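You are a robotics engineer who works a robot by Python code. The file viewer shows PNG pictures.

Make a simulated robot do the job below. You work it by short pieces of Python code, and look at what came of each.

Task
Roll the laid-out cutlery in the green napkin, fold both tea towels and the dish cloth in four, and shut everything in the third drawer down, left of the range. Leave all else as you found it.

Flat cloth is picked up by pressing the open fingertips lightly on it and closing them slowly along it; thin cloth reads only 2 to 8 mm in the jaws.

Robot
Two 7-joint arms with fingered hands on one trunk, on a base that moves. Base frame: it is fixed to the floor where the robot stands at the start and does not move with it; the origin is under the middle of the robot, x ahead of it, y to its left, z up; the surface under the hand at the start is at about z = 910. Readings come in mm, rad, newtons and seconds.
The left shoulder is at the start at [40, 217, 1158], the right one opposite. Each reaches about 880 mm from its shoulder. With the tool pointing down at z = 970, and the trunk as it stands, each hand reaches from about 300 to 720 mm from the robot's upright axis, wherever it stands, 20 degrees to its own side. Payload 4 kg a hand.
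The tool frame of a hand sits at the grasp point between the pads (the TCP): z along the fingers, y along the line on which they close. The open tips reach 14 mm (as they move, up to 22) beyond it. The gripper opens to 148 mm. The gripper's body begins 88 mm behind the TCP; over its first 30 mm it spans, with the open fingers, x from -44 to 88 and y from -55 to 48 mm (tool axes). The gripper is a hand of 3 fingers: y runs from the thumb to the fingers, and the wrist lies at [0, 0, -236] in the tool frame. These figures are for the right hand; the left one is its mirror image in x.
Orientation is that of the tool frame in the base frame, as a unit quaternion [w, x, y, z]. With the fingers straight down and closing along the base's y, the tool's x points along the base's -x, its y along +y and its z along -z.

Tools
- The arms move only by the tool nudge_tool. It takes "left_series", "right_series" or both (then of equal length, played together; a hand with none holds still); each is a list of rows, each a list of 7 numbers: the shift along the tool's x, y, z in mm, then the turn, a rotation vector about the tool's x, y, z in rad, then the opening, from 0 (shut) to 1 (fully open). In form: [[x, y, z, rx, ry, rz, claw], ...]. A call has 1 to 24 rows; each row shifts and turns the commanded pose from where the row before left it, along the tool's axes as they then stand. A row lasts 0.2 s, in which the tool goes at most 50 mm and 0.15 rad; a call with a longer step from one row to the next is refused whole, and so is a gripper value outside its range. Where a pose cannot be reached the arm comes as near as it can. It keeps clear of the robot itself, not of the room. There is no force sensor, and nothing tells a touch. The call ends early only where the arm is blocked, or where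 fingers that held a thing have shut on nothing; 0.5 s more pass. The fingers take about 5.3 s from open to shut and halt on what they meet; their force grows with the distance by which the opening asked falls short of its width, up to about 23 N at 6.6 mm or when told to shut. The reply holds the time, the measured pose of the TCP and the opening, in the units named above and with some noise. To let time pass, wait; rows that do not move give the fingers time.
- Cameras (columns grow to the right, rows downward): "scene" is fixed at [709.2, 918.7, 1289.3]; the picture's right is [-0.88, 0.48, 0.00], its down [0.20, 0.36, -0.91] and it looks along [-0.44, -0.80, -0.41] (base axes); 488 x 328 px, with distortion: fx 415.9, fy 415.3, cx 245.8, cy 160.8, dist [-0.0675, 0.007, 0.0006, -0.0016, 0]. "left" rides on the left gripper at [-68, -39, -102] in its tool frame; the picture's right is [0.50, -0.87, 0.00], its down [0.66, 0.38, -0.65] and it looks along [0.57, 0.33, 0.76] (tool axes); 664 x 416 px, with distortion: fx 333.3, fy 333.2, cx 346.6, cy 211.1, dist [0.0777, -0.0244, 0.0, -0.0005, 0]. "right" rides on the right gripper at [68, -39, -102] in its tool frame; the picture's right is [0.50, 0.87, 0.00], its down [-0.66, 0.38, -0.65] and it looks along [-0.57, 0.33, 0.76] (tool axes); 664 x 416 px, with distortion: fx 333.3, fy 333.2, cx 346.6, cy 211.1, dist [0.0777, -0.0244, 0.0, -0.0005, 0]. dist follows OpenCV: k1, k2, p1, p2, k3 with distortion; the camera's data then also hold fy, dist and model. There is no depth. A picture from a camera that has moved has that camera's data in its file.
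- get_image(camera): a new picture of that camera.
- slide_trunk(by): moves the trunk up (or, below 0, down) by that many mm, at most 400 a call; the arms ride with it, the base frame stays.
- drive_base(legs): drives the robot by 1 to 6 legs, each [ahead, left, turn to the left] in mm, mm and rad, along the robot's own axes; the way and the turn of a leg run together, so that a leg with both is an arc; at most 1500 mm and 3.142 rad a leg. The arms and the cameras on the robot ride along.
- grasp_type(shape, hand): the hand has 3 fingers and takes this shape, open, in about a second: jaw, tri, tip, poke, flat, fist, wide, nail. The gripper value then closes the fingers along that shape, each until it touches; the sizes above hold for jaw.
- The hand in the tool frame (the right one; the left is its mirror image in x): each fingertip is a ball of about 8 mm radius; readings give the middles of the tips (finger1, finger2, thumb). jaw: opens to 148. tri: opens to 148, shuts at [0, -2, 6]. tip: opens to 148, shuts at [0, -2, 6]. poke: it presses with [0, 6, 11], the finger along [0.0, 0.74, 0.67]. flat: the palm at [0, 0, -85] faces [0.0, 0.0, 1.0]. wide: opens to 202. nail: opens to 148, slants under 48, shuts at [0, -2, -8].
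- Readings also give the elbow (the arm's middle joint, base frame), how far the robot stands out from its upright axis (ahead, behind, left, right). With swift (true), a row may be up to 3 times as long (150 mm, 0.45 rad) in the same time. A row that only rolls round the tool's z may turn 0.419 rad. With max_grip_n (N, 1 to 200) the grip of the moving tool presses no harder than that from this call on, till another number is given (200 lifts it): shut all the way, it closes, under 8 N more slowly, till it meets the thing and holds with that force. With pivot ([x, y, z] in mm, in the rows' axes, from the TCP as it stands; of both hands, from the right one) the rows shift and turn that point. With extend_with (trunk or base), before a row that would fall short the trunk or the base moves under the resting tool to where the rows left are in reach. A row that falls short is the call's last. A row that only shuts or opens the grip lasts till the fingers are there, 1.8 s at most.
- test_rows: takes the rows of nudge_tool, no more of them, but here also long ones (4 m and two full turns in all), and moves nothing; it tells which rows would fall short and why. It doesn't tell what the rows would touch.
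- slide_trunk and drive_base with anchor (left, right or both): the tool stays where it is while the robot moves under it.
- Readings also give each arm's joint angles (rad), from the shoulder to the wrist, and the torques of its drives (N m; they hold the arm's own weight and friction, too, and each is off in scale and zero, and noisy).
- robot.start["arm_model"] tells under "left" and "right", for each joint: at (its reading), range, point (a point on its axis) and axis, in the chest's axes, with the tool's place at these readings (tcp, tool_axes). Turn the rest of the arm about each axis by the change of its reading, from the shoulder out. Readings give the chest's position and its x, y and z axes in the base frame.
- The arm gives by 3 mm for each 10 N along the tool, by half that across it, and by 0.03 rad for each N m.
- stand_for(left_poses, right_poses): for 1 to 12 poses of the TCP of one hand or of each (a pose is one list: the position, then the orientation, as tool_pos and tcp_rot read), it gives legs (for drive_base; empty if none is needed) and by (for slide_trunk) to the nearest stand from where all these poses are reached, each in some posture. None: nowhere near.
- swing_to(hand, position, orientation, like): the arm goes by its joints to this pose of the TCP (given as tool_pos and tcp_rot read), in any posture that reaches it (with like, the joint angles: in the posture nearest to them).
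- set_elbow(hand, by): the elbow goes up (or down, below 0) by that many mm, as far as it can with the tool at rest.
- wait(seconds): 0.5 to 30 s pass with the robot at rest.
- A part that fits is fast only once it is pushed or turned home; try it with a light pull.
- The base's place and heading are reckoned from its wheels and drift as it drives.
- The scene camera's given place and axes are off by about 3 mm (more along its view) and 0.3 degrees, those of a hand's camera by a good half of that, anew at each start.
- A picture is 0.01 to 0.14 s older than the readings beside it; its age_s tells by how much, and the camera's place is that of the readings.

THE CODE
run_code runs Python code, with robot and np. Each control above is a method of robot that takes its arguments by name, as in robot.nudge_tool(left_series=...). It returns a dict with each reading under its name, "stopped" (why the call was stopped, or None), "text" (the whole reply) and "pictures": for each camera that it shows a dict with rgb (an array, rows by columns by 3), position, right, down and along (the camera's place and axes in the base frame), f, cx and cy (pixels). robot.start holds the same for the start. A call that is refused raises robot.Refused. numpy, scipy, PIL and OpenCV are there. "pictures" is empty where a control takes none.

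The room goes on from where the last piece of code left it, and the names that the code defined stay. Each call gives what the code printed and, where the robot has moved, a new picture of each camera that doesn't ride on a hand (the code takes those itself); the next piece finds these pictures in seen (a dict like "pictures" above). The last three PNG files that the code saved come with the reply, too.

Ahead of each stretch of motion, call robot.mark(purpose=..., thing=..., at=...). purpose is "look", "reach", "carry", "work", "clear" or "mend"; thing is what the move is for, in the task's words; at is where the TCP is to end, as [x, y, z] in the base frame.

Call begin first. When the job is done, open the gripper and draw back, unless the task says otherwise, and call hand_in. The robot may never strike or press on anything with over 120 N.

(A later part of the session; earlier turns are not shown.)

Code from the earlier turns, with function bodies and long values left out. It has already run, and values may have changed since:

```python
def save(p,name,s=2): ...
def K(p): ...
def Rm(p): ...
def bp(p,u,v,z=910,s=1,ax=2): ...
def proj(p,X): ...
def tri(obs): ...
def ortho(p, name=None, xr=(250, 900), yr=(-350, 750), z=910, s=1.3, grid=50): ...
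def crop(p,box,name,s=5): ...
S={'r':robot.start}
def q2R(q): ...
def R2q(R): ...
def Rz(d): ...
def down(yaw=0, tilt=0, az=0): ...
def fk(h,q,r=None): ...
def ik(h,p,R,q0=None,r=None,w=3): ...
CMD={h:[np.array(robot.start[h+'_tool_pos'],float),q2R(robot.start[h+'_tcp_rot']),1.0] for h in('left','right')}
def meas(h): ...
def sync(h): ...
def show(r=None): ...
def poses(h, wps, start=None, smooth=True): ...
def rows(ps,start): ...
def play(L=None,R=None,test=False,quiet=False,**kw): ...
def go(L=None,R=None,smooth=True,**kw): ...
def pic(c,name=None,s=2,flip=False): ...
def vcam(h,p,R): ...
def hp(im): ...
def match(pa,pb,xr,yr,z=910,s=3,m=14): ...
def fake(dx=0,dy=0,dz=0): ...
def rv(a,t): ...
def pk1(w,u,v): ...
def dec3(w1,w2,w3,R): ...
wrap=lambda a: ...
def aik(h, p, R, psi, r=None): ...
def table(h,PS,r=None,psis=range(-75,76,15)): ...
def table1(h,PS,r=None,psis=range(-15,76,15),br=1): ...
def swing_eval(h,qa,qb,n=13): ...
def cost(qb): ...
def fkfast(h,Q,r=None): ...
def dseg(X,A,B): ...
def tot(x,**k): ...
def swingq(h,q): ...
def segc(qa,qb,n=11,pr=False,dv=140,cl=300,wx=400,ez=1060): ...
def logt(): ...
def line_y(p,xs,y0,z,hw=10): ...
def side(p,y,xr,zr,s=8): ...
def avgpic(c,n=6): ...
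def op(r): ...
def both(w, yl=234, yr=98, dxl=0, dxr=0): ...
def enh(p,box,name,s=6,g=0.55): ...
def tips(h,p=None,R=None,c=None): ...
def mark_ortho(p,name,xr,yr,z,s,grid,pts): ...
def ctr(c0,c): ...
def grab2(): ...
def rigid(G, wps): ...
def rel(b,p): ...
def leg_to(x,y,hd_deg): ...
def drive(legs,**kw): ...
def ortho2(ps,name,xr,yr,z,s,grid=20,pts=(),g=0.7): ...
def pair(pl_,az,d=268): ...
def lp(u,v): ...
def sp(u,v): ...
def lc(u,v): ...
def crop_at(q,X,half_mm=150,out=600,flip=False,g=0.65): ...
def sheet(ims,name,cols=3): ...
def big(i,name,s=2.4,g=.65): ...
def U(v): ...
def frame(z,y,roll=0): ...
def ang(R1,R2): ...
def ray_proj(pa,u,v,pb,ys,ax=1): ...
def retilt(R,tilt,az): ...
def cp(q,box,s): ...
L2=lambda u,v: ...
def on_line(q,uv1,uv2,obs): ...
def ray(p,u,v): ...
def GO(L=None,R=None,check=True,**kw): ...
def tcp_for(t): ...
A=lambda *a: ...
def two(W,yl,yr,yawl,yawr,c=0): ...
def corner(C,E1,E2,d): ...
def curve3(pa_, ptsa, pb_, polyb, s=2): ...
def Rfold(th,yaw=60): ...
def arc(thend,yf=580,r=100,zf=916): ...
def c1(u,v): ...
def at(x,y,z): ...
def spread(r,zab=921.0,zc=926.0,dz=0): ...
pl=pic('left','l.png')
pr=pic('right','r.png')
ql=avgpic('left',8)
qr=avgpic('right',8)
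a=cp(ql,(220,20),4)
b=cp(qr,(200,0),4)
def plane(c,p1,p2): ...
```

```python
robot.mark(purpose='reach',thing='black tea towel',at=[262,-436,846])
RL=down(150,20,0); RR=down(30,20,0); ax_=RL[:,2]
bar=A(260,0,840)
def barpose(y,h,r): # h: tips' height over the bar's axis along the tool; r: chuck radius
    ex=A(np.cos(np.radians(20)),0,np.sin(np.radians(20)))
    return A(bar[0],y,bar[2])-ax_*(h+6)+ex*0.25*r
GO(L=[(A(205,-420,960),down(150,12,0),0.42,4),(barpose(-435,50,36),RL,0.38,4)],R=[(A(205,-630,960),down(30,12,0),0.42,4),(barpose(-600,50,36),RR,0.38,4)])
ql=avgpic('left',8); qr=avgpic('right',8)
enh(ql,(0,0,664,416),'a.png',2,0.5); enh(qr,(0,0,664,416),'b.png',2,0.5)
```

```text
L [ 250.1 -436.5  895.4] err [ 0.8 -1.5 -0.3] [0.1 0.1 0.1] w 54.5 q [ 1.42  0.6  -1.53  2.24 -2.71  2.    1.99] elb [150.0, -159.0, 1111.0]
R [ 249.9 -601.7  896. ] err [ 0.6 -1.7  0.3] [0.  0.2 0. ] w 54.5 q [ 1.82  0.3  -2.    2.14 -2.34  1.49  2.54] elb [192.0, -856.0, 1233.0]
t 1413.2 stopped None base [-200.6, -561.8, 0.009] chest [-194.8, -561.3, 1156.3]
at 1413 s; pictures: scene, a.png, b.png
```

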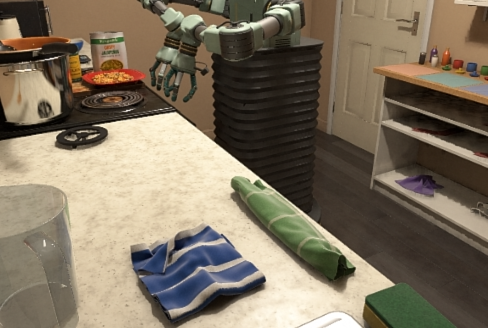

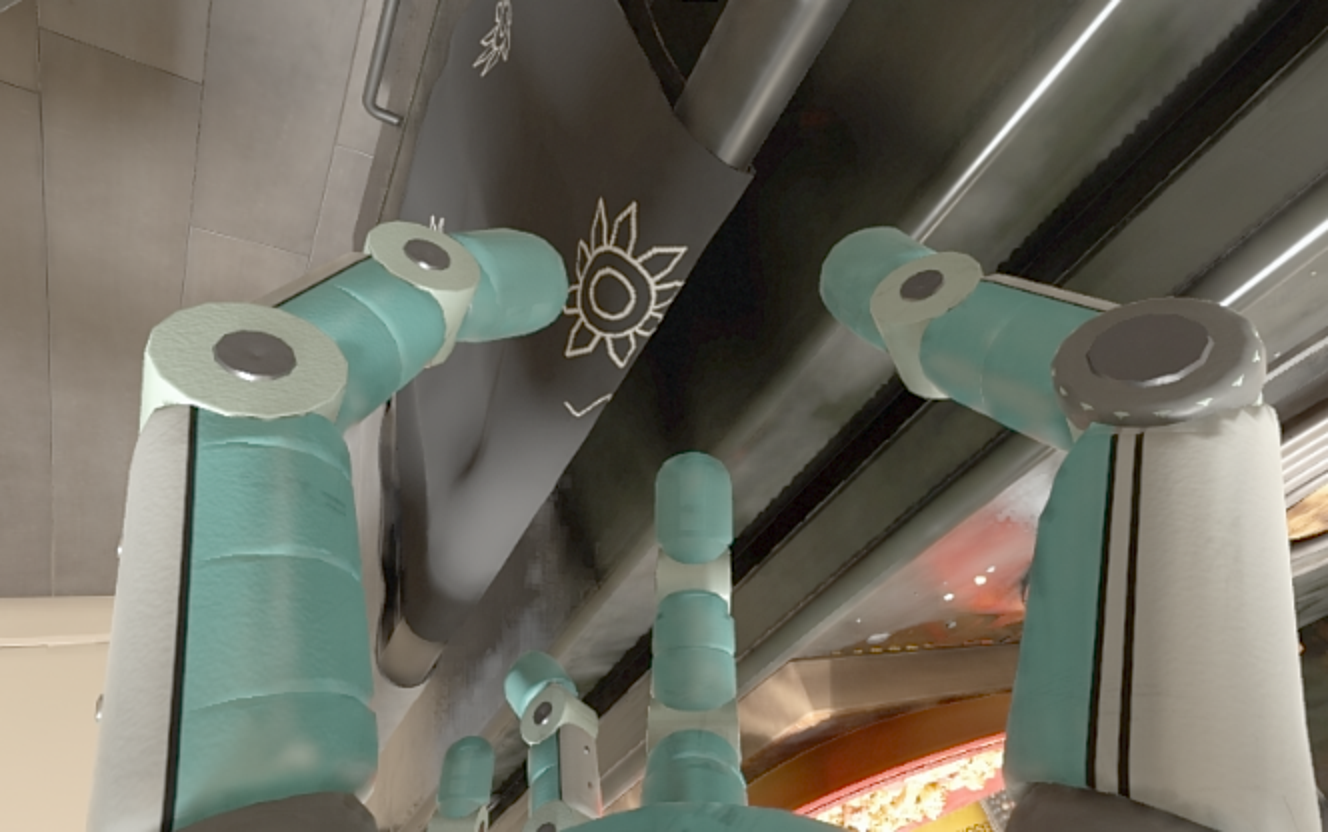

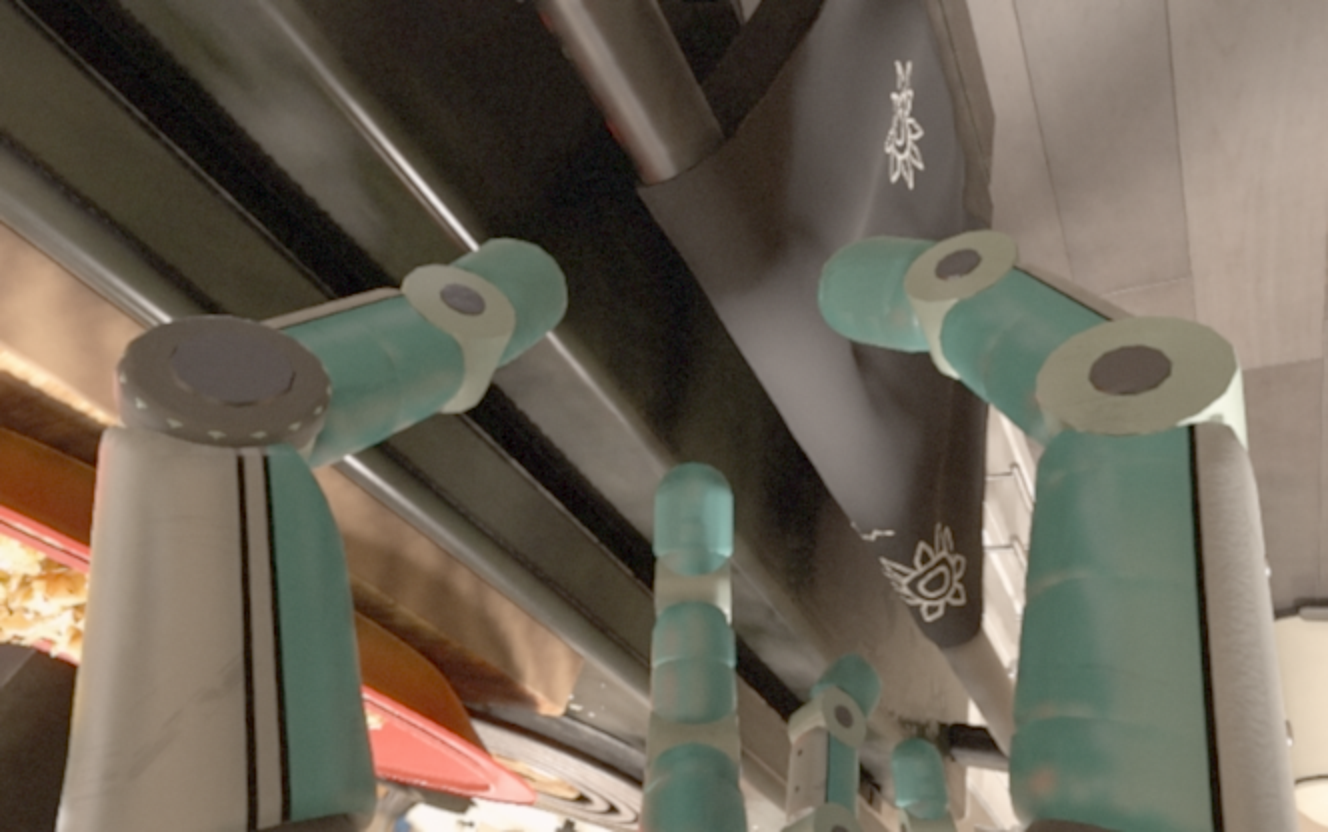

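```python
from scipy.optimize import least_squares
PL=[plane(a,(690,465),(958,110)),plane(a,(762,522),(958,288)),plane(b,(497,648),(572,752)),plane(b,(428,698),(500,795))]
a2=cp(ql,(0,0),2); b2=cp(qr,(0,0),2)
PL+=[plane(a2,(675,105),(726,0)),plane(a2,(748,168),(848,0)),plane(b2,(725,140),(660,0)),plane(b2,(642,183),(537,0))]
for nm,idx,y in (('L',(0,1,4,5),-400),('R',(2,3,6,7),-640)):
    def res(v):
        out=[]
        for i in idx:
            o,n=PL[i]; n=n*np.sign(n[0]); s=1 if i%2==0 else -1
            out.append((A(v[0],y,v[1])-o)@n-s*v[2])
        return out
    f=least_squares(res,[260,840,11]); print(nm,f.x,f.fun.round(1))
print('edges',bp(ql,750,170,853,2),bp(qr,640,185,853,2))
print('flower',tri([(ql,614,293,2),(qr,935,580,2)]))
```

```text
L [260.28 839.64  10.54] [ 0.1 -0.  -0.1  0. ]
R [255.86 846.95  10.24] [ 0.1 -0.1 -0.1  0.1]
edges [ 264.85 -409.21  853.  ] [ 265.47 -624.74  853.  ]
flower (array([ 251.96, -450.71,  849.74]), [0.2, 0.2])
at 1413 s; pictures: none, as the robot has not moved
```

```python
bar=A(260,0,839.7)
GO(L=[(barpose(-436,15,36),RL,0.38,3),(barpose(-436,0,34),RL,0.36,2),(barpose(-436,0,27),RL,0.2,4),(None,None,0.0,1)],R=[(barpose(-597,15,36),RR,0.38,3),(barpose(-597,0,34),RR,0.36,2),(barpose(-597,0,27),RR,0.2,4),(None,None,0.0,1)],max_grip_n=9,smooth=False)
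print(S['r']['left_fingertips'],S['r']['right_fingertips'])
ql=avgpic('left',4); qr=avgpic('right',4)
enh(ql,(0,0,664,416),'a.png',2,0.5); enh(qr,(0,0,664,416),'b.png',2,0.5)
```

```text
L [ 265.4 -437.6  847.8] err [ 1.11 -1.6   0.15] [0.1 0.  0. ] w 30.0 q [ 1.36  0.59 -1.61  2.15 -2.75  1.86  2.02] elb [147.0, -162.0, 1089.0]
R [ 265.  -597.5  847.6] err [ 0.71 -0.5  -0.05] [0.  0.2 0.1] w 29.8 q [ 1.71  0.28 -2.05  2.05 -2.43  1.44  2.55] elb [200.0, -848.0, 1195.0]
t 1417.4 stopped None base [-200.6, -561.8, 0.009] chest [-194.9, -561.2, 1156.6]
[[-22.6, 13.7, 6.0], [15.5, 7.8, 4.1], [0.1, -19.6, 4.7]] [[23.1, 12.9, 6.1], [-12.9, 3.8, 2.0], [0.2, -19.5, 3.5]]
at 1420 s; pictures: scene, a.png, b.png
```

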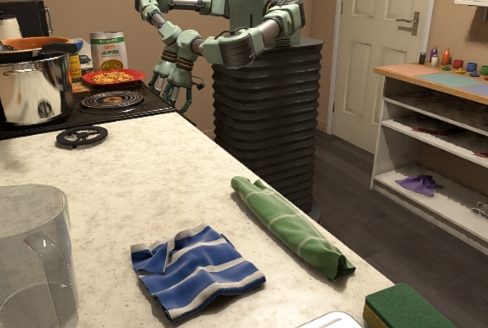

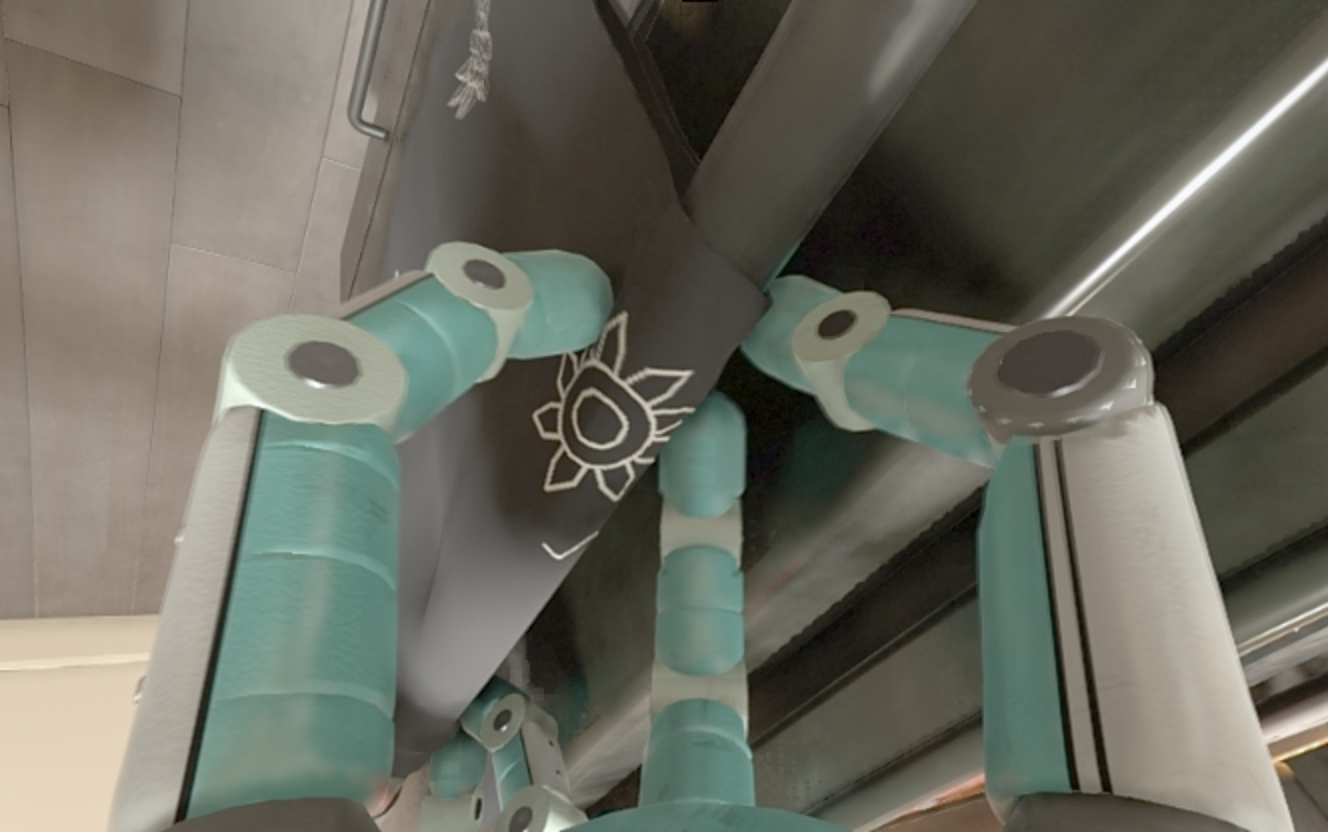

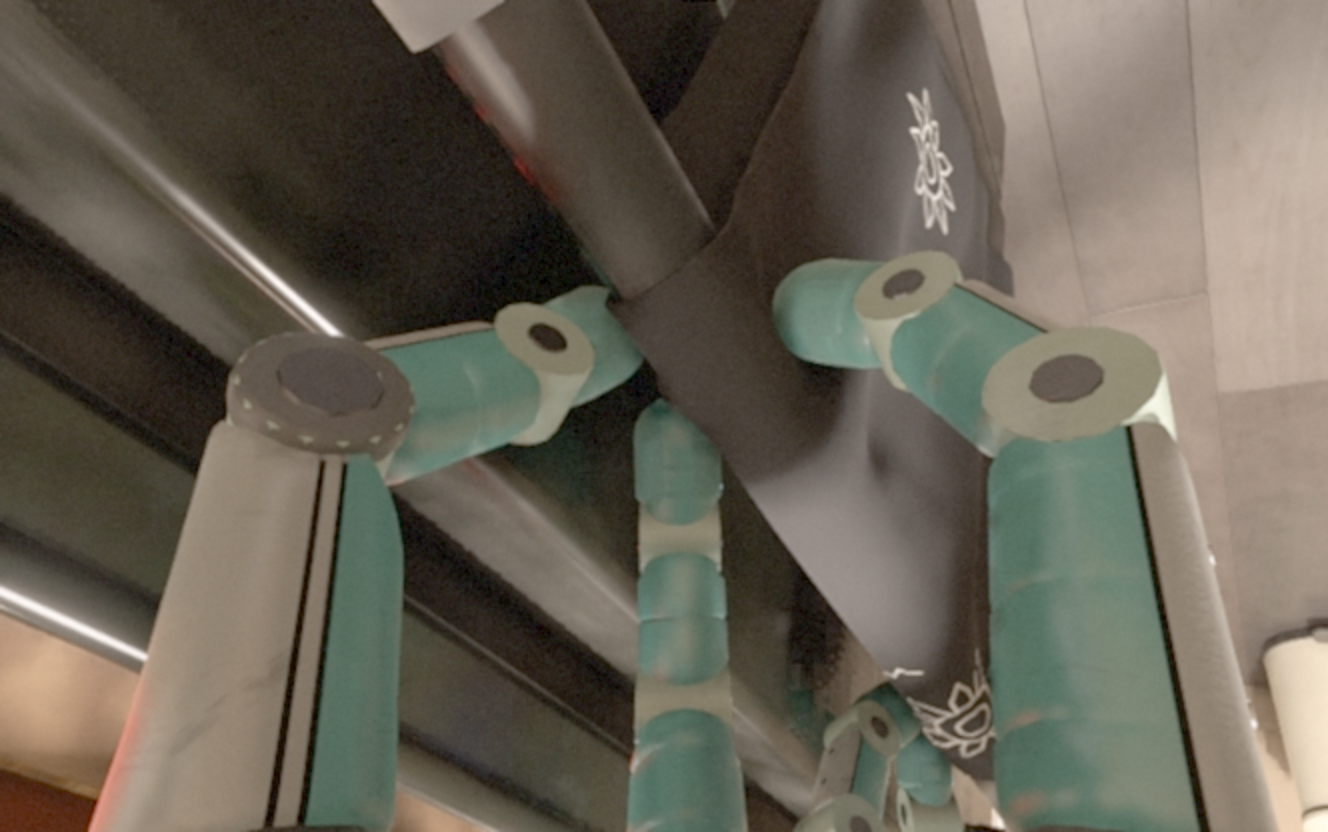

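```python
robot.mark(purpose='reach',thing='black tea towel',at=[255,-438,872])
prof=[(5,26,2),(10,22,3),(14,17,4),(17,12,4),(20,9,4),(23,8,3)]
GO(L=[(barpose(-437,h,r),RL,0,n) for h,r,n in prof],R=[(barpose(-597,h,r),RR,0,n) for h,r,n in prof],max_grip_n=14,smooth=False)
print(S['r']['left_fingertips'],S['r']['right_fingertips'])
ql=avgpic('left',4); qr=avgpic('right',4)
enh(ql,(0,0,664,416),'a.png',2,0.5); enh(qr,(0,0,664,416),'b.png',2,0.5)
```

```text
L [ 252.7 -438.6  867.2] err [ 0.74 -1.6  -0.44] [ 0. -0. -0.] w 10.3 q [ 1.39  0.6  -1.6   2.22 -2.74  1.92  2.04] elb [149.0, -160.0, 1100.0]
R [ 251.8 -598.2  867.1] err [-0.16 -1.2  -0.54] [ 0.1  0.2 -0. ] w 6.7 q [ 1.75  0.29 -2.02  2.11 -2.41  1.48  2.56] elb [198.0, -851.0, 1209.0]
t 1425.1 stopped None base [-200.6, -561.8, 0.009] chest [-194.8, -561.2, 1156.6]
[[-9.9, 5.7, 4.5], [4.6, 0.4, 2.4], [0.1, -9.6, 4.0]] [[8.3, 5.0, 5.2], [-6.6, 1.9, 4.3], [-0.1, -8.0, 5.1]]
at 1425 s; pictures: scene, a.png, b.png
```

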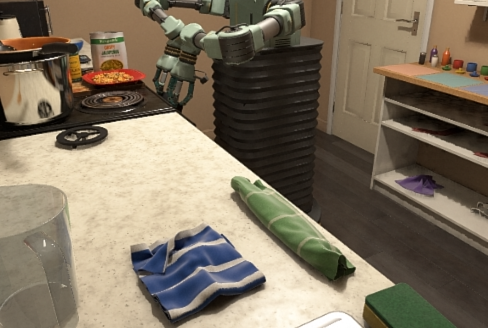

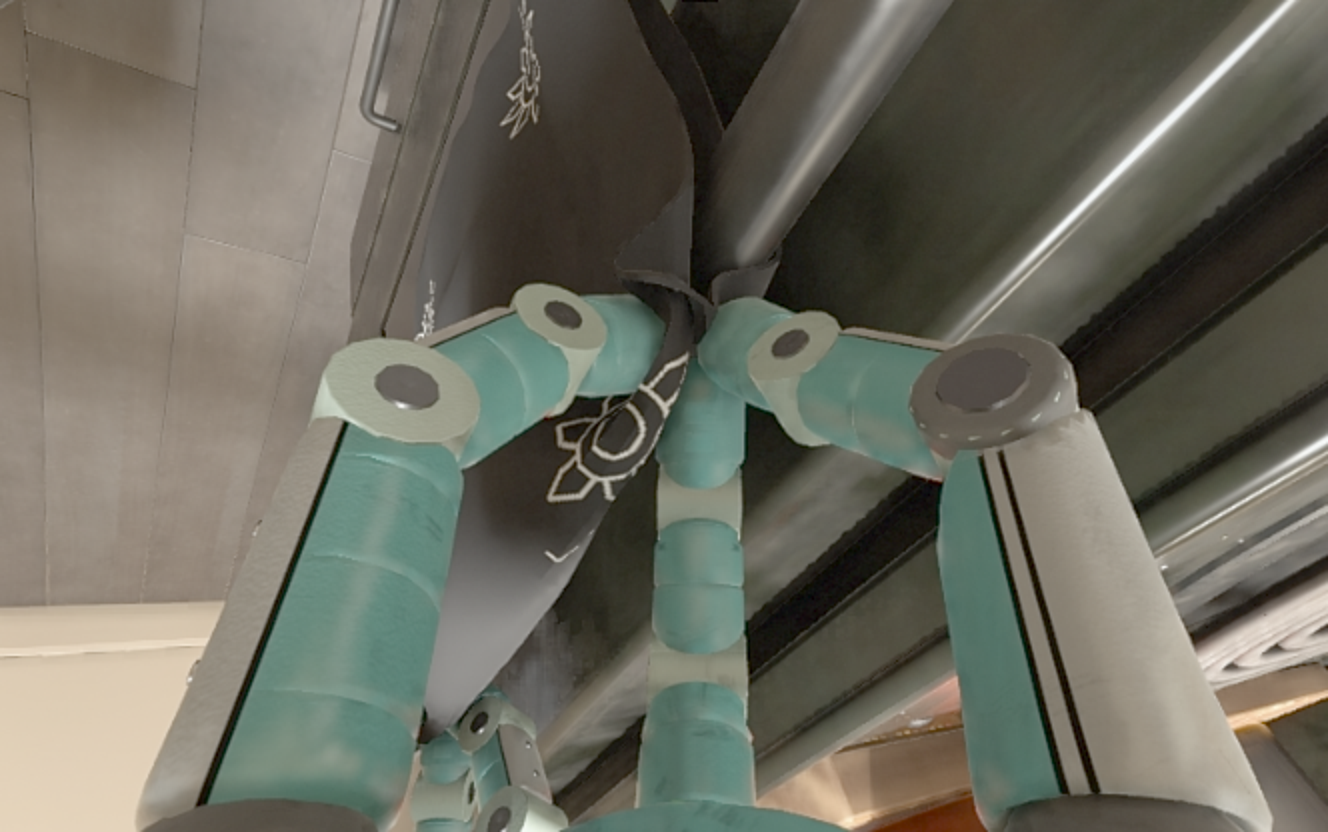

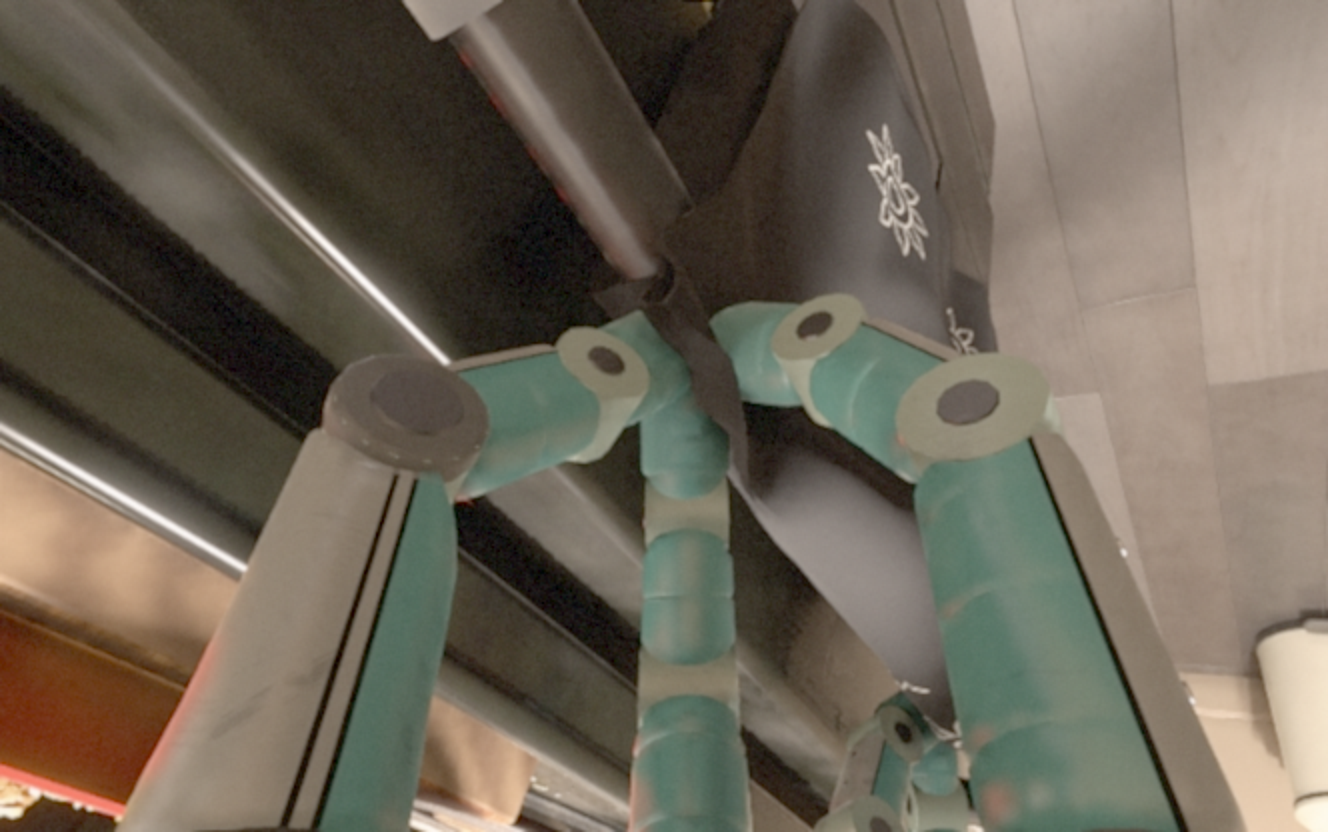

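```python
robot.mark(purpose='carry',thing='black tea towel',at=[240,-439,1130])
r=GO(L=[(A(253,-439,900),None,0,5)],R=[(A(253,-595,900),None,0,5)],max_grip_n=17)
wl,wr=S['r']['left_grip_width'],S['r']['right_grip_width']
ql=avgpic('left',2); qr=avgpic('right',2)
enh(ql,(0,0,664,416),'a.png',2,0.5); enh(qr,(0,0,664,416),'b.png',2,0.5)
```

```text
L [ 253.8 -440.2  899.8] err [ 0.8 -1.2 -0.2] [-0.  -0.   0.1] w 8.9 q [ 1.46  0.59 -1.56  2.23 -2.67  1.96  2.02] elb [153.0, -162.0, 1122.0]
R [ 252.9 -596.2  899.2] err [-0.1 -1.2 -0.8] [0.  0.2 0. ] w 7.0 q [ 1.82  0.29 -1.99  2.12 -2.33  1.49  2.53] elb [193.0, -852.0, 1234.0]
t 1426.8 stopped None base [-200.6, -561.8, 0.009] chest [-194.9, -561.1, 1156.1]
at 1428 s; pictures: scene, a.png, b.png
```

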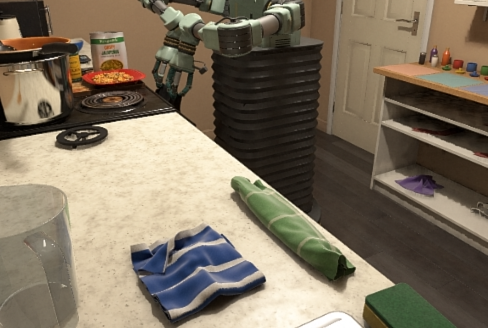

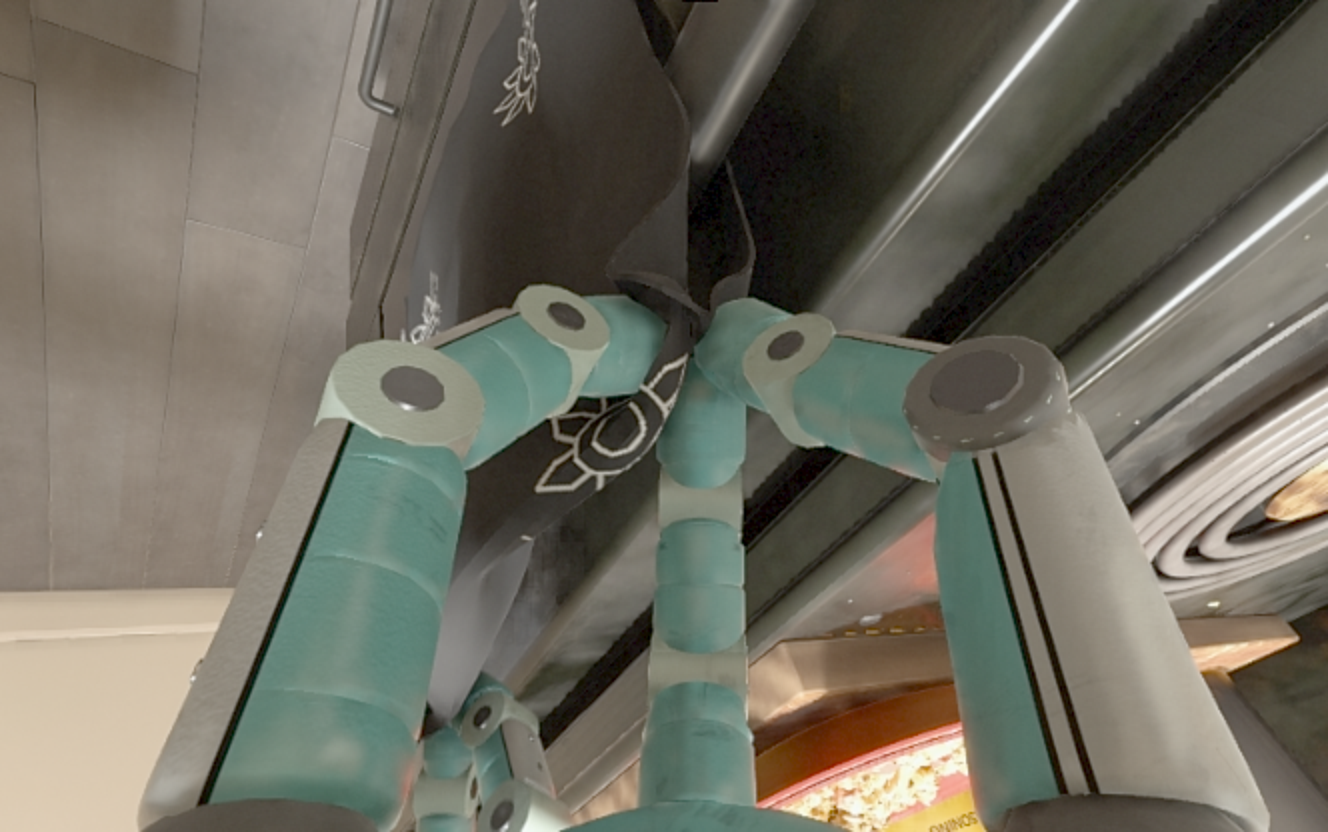

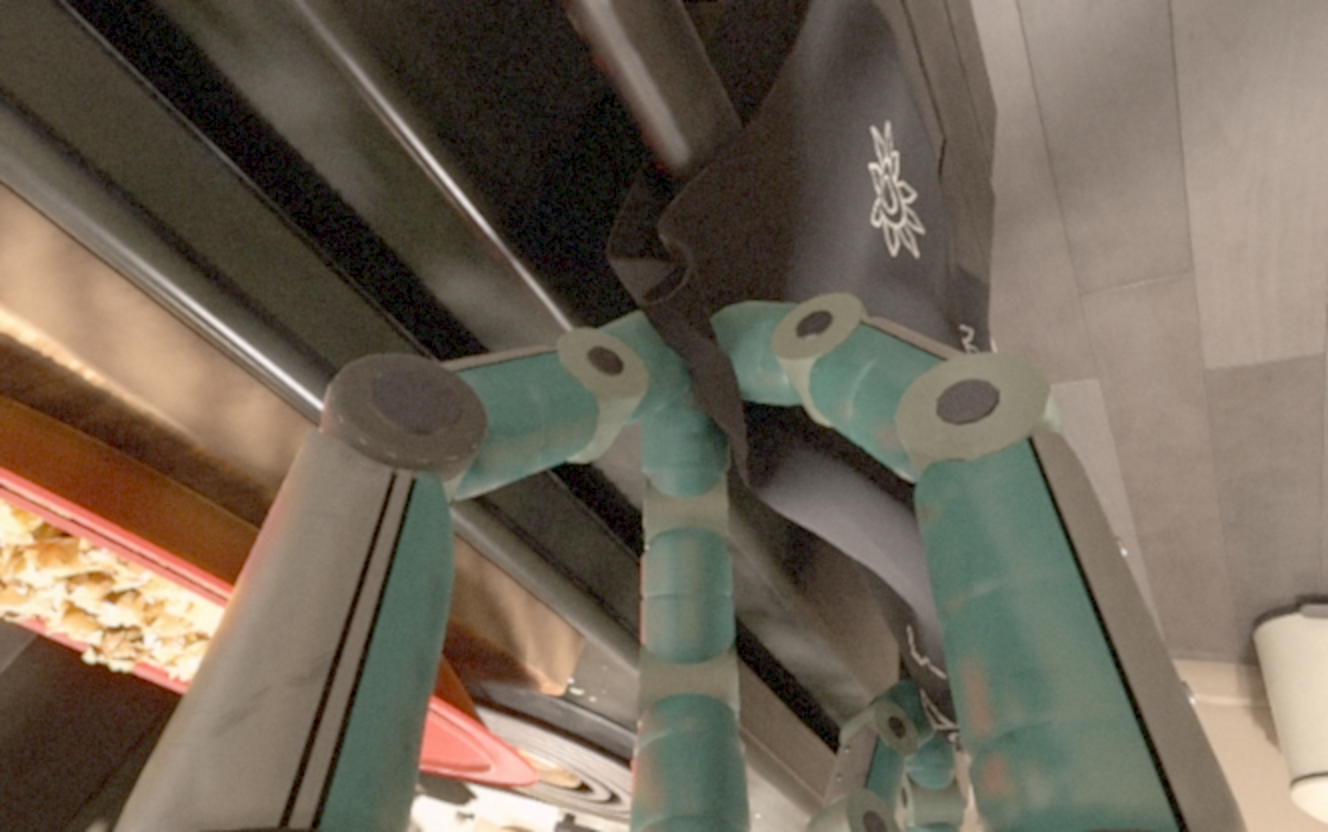

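```python
GO(L=[(A(255,-439,1000),None,0,6),(A(255,-439,1100),None,0,6),(A(240,-460,1150),None,0,5)],R=[(A(255,-595,1000),None,0,6),(A(255,-595,1100),None,0,6),(A(240,-616,1150),None,0,5)],max_grip_n=17)
ql=avgpic('left',4); qr=avgpic('right',4); q=avgpic('scene',6)
enh(ql,(0,0,664,416),'a.png',2,0.5); enh(qr,(0,0,664,416),'b.png',2,0.5); enh(q,(110,0,250,120),'z.png',8,0.6)
```

```text
L [ 239.9 -461.5 1149.6] err [-0.1 -1.5 -0.4] [ 0. -0. -0.] w 8.9 q [ 1.98  0.5  -1.32  2.02 -2.22  2.26  1.77] elb [140.0, -193.0, 1296.0]
R [ 240.5 -618.1 1149.4] err [ 0.5 -2.1 -0.6] [0.  0.2 0. ] w 7.0 q [ 2.29  0.41 -1.72  1.97 -1.8   1.75  2.03] elb [108.0, -894.0, 1381.0]
t 1432.8 stopped None base [-200.6, -561.8, 0.009] chest [-195.4, -561.8, 1155.4]
at 1434 s; pictures: scene, a.png, b.png, z.png
```

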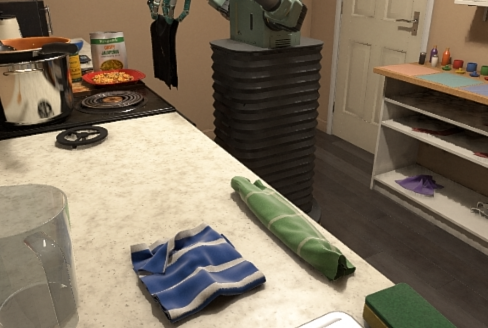

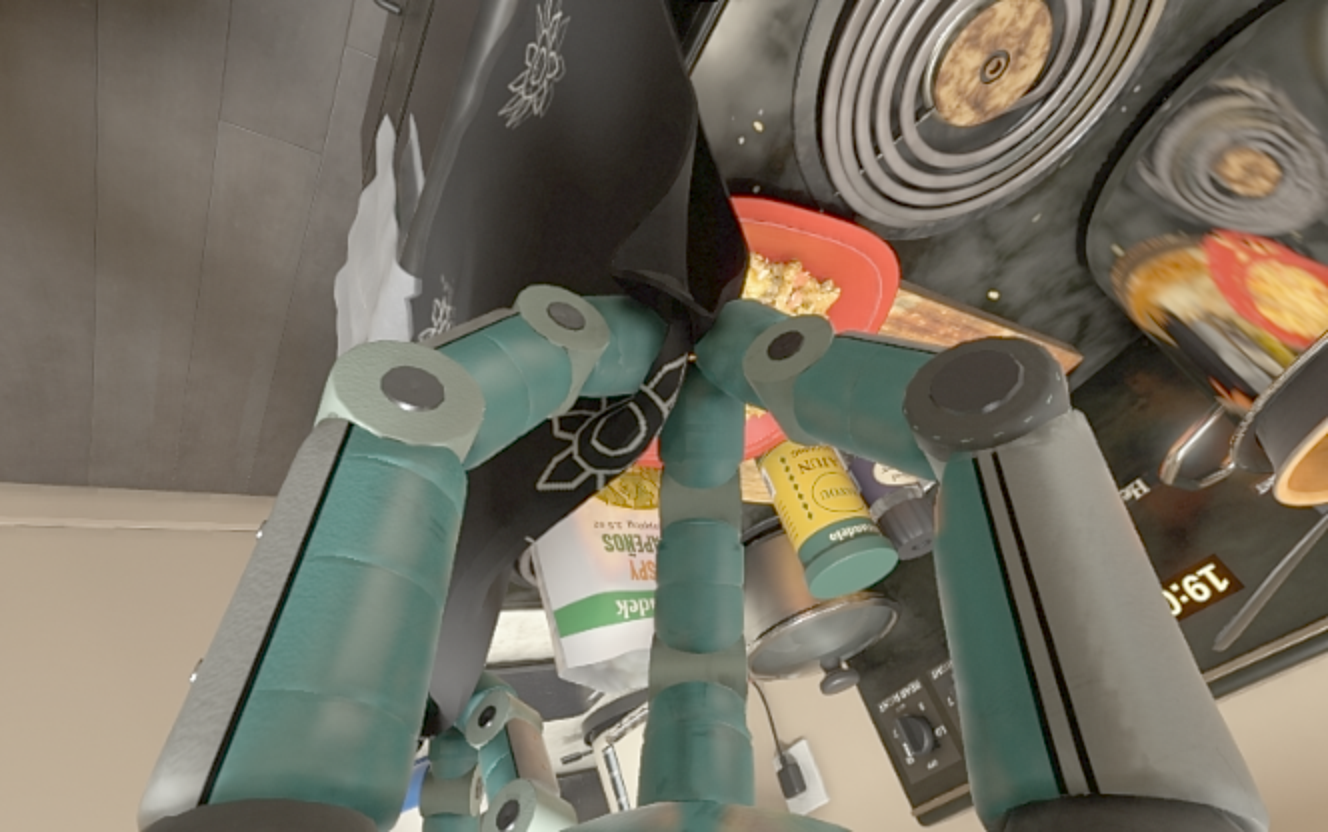

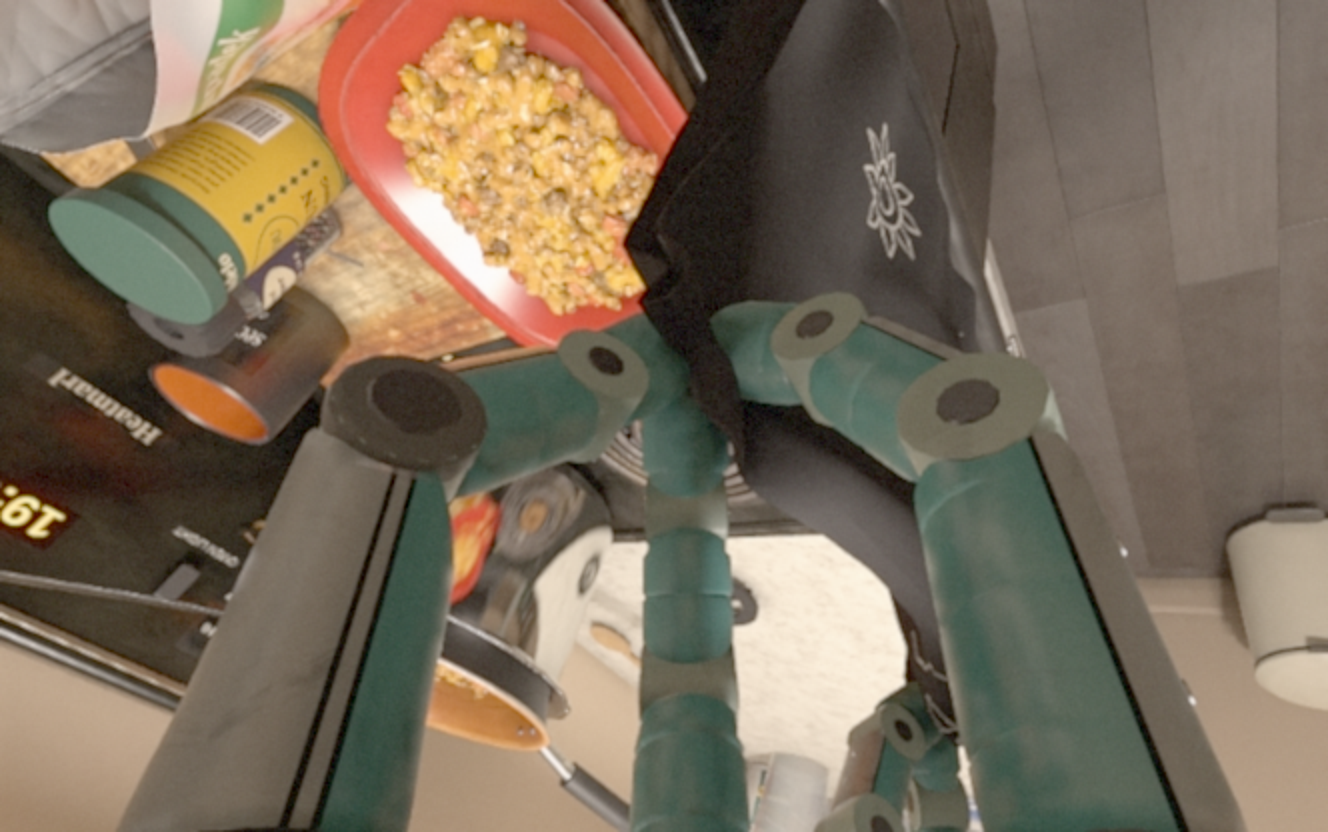

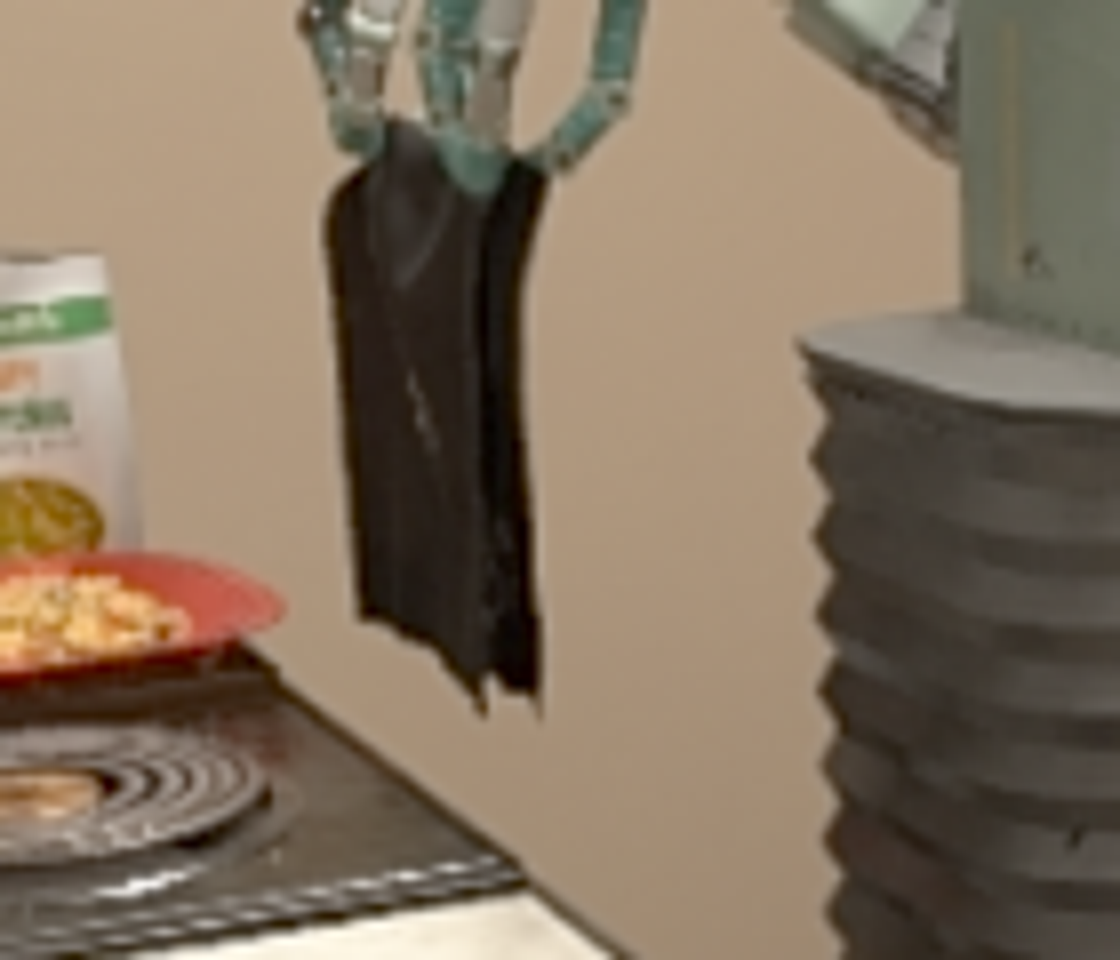

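```python
c=cp(q,(110,0),8)
print(bp(*c(487,715)[:3],-435,ax=1),bp(*c(540,715)[:3],-435,ax=1))
robot.mark(purpose='carry',thing='black tea towel',at=[440,170,1150])
drive([leg_to(-10,90,0)])
CMD['left'][2]=CMD['right'][2]=0
q=avgpic('scene',6); enh(q,(60,0,300,200),'z.png',5,0.6)
```

```text
[ 257.3 -435.   924.1] [ 233.36 -435.    920.99]
L [ 431.5  178.6 1149.6] err [0. 0. 0.] [0. 0. 0.] w 8.9 q [ 1.98  0.5  -1.32  2.01 -2.22  2.26  1.77] elb [335.0, 448.0, 1296.0]
R [ 429.5   22.1 1149.4] err [0. 0. 0.] [0. 0. 0.] w 7.0 q [ 2.29  0.41 -1.72  1.97 -1.8   1.75  2.03] elb [293.0, -252.0, 1381.0]
t 1437.9 stopped None base [-11.0, 85.5, -0.006] chest [-5.6, 85.0, 1155.4]
at 1439 s; pictures: scene, z.png
```

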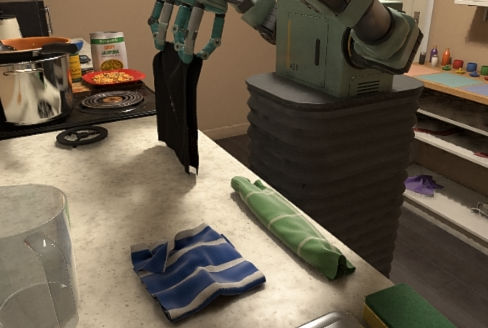

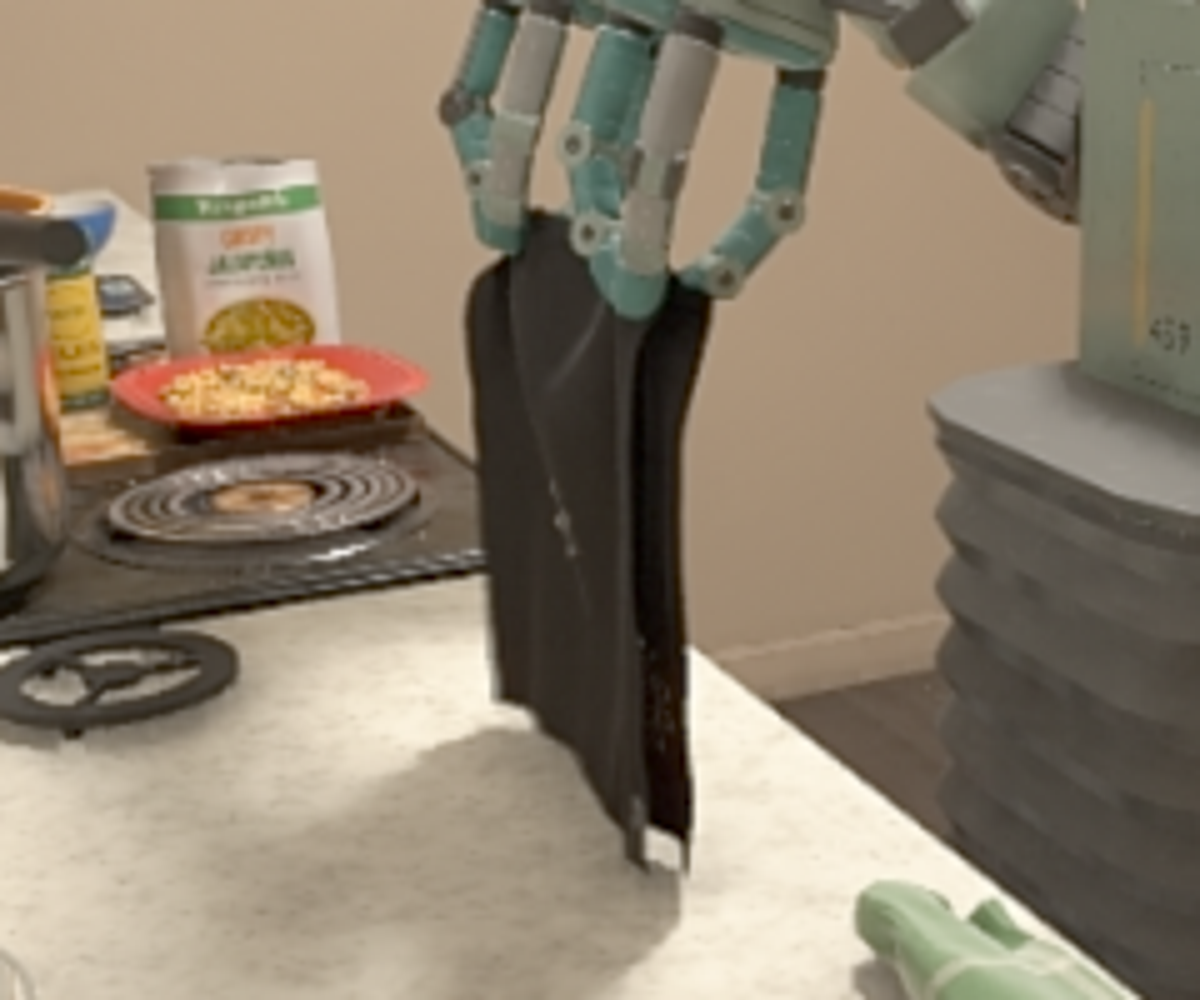

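```python
def pair(mid,phi,half,tilt,z,n,cl=0,yl=150,yr=30):
    # crest turned by phi (deg) from along-y; fingers lean toward azimuth phi
    cv=A(-np.sin(np.radians(phi)),np.cos(np.radians(phi)),0); m=A(mid[0],mid[1],z)
    return (m+cv*half,down(yl+phi,tilt,phi),cl,n),(m-cv*half,down(yr+phi,tilt,phi),cl,n)
def PGO(W,**kw): return GO(L=[w[0] for w in W],R=[w[1] for w in W],**kw)
robot.mark(purpose='carry',thing='black tea towel',at=[381,71,932])
u_=A(-1,-1,0)/np.sqrt(2); Cm=A(436,16,0); St=Cm-u_*255
W=[pair((520,150),22,78,32,1168,6),pair(St,45,78,45,1160,6)]
W+=[pair(St+u_*s,45,78,t,z,n) for s,z,t,n in [(28,1135,44,3),(68,1103,42,3),(130,1045,37,4),(195,982,31,4),(243,943,26,4),(255,932,25,3)]]
rt=go(L=[w[0] for w in W],R=[w[1] for w in W],test=True)
if 'every row' in rt['text']:
    PGO(W,max_grip_n=17)
    ql=avgpic('left',3); qr=avgpic('right',3); q=avgpic('scene',6)
    enh(ql,(0,0,664,416),'a.png',2,0.5); enh(qr,(0,0,664,416),'b.png',2,0.5); enh(q,(40,60,260,230),'z.png',6,0.55)
```

```text
left rows 33 max step 24.0 0.077
right rows 33 max step 30.1 0.077
every row is in reach
left fingertips at the last pose, as now bent (base frame): [[375.0, 66.0, 923.0], [386.0, 73.0, 931.0], [379.0, 82.0, 929.0]]
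right fingertips at the last pose, as now bent (base frame): [[486.0, -44.0, 923.0], [491.0, -32.0, 930.0], [500.0, -40.0, 930.0]]
L [381.   71.6 931.6] err [ 0.15  0.45 -0.4 ] [ 0.1 -0.2  0.2] w 8.4 q [ 1.67 -0.02 -1.69  2.   -2.54  2.32  2.98] elb [393.0, 264.0, 1187.0]
R [491.3 -39.1 931.5] err [ 0.15  0.05 -0.5 ] [ 0.3  0.2 -0.2] w 5.0 q [ 1.75  0.75 -1.84  2.07 -2.09  1.18  1.32] elb [311.0, -363.0, 1198.9]
t 1447.2 stopped None base [-11.0, 85.4, -0.006] chest [-5.2, 82.7, 1154.8]
at 1449 s; pictures: scene, a.png, b.png, z.png
```

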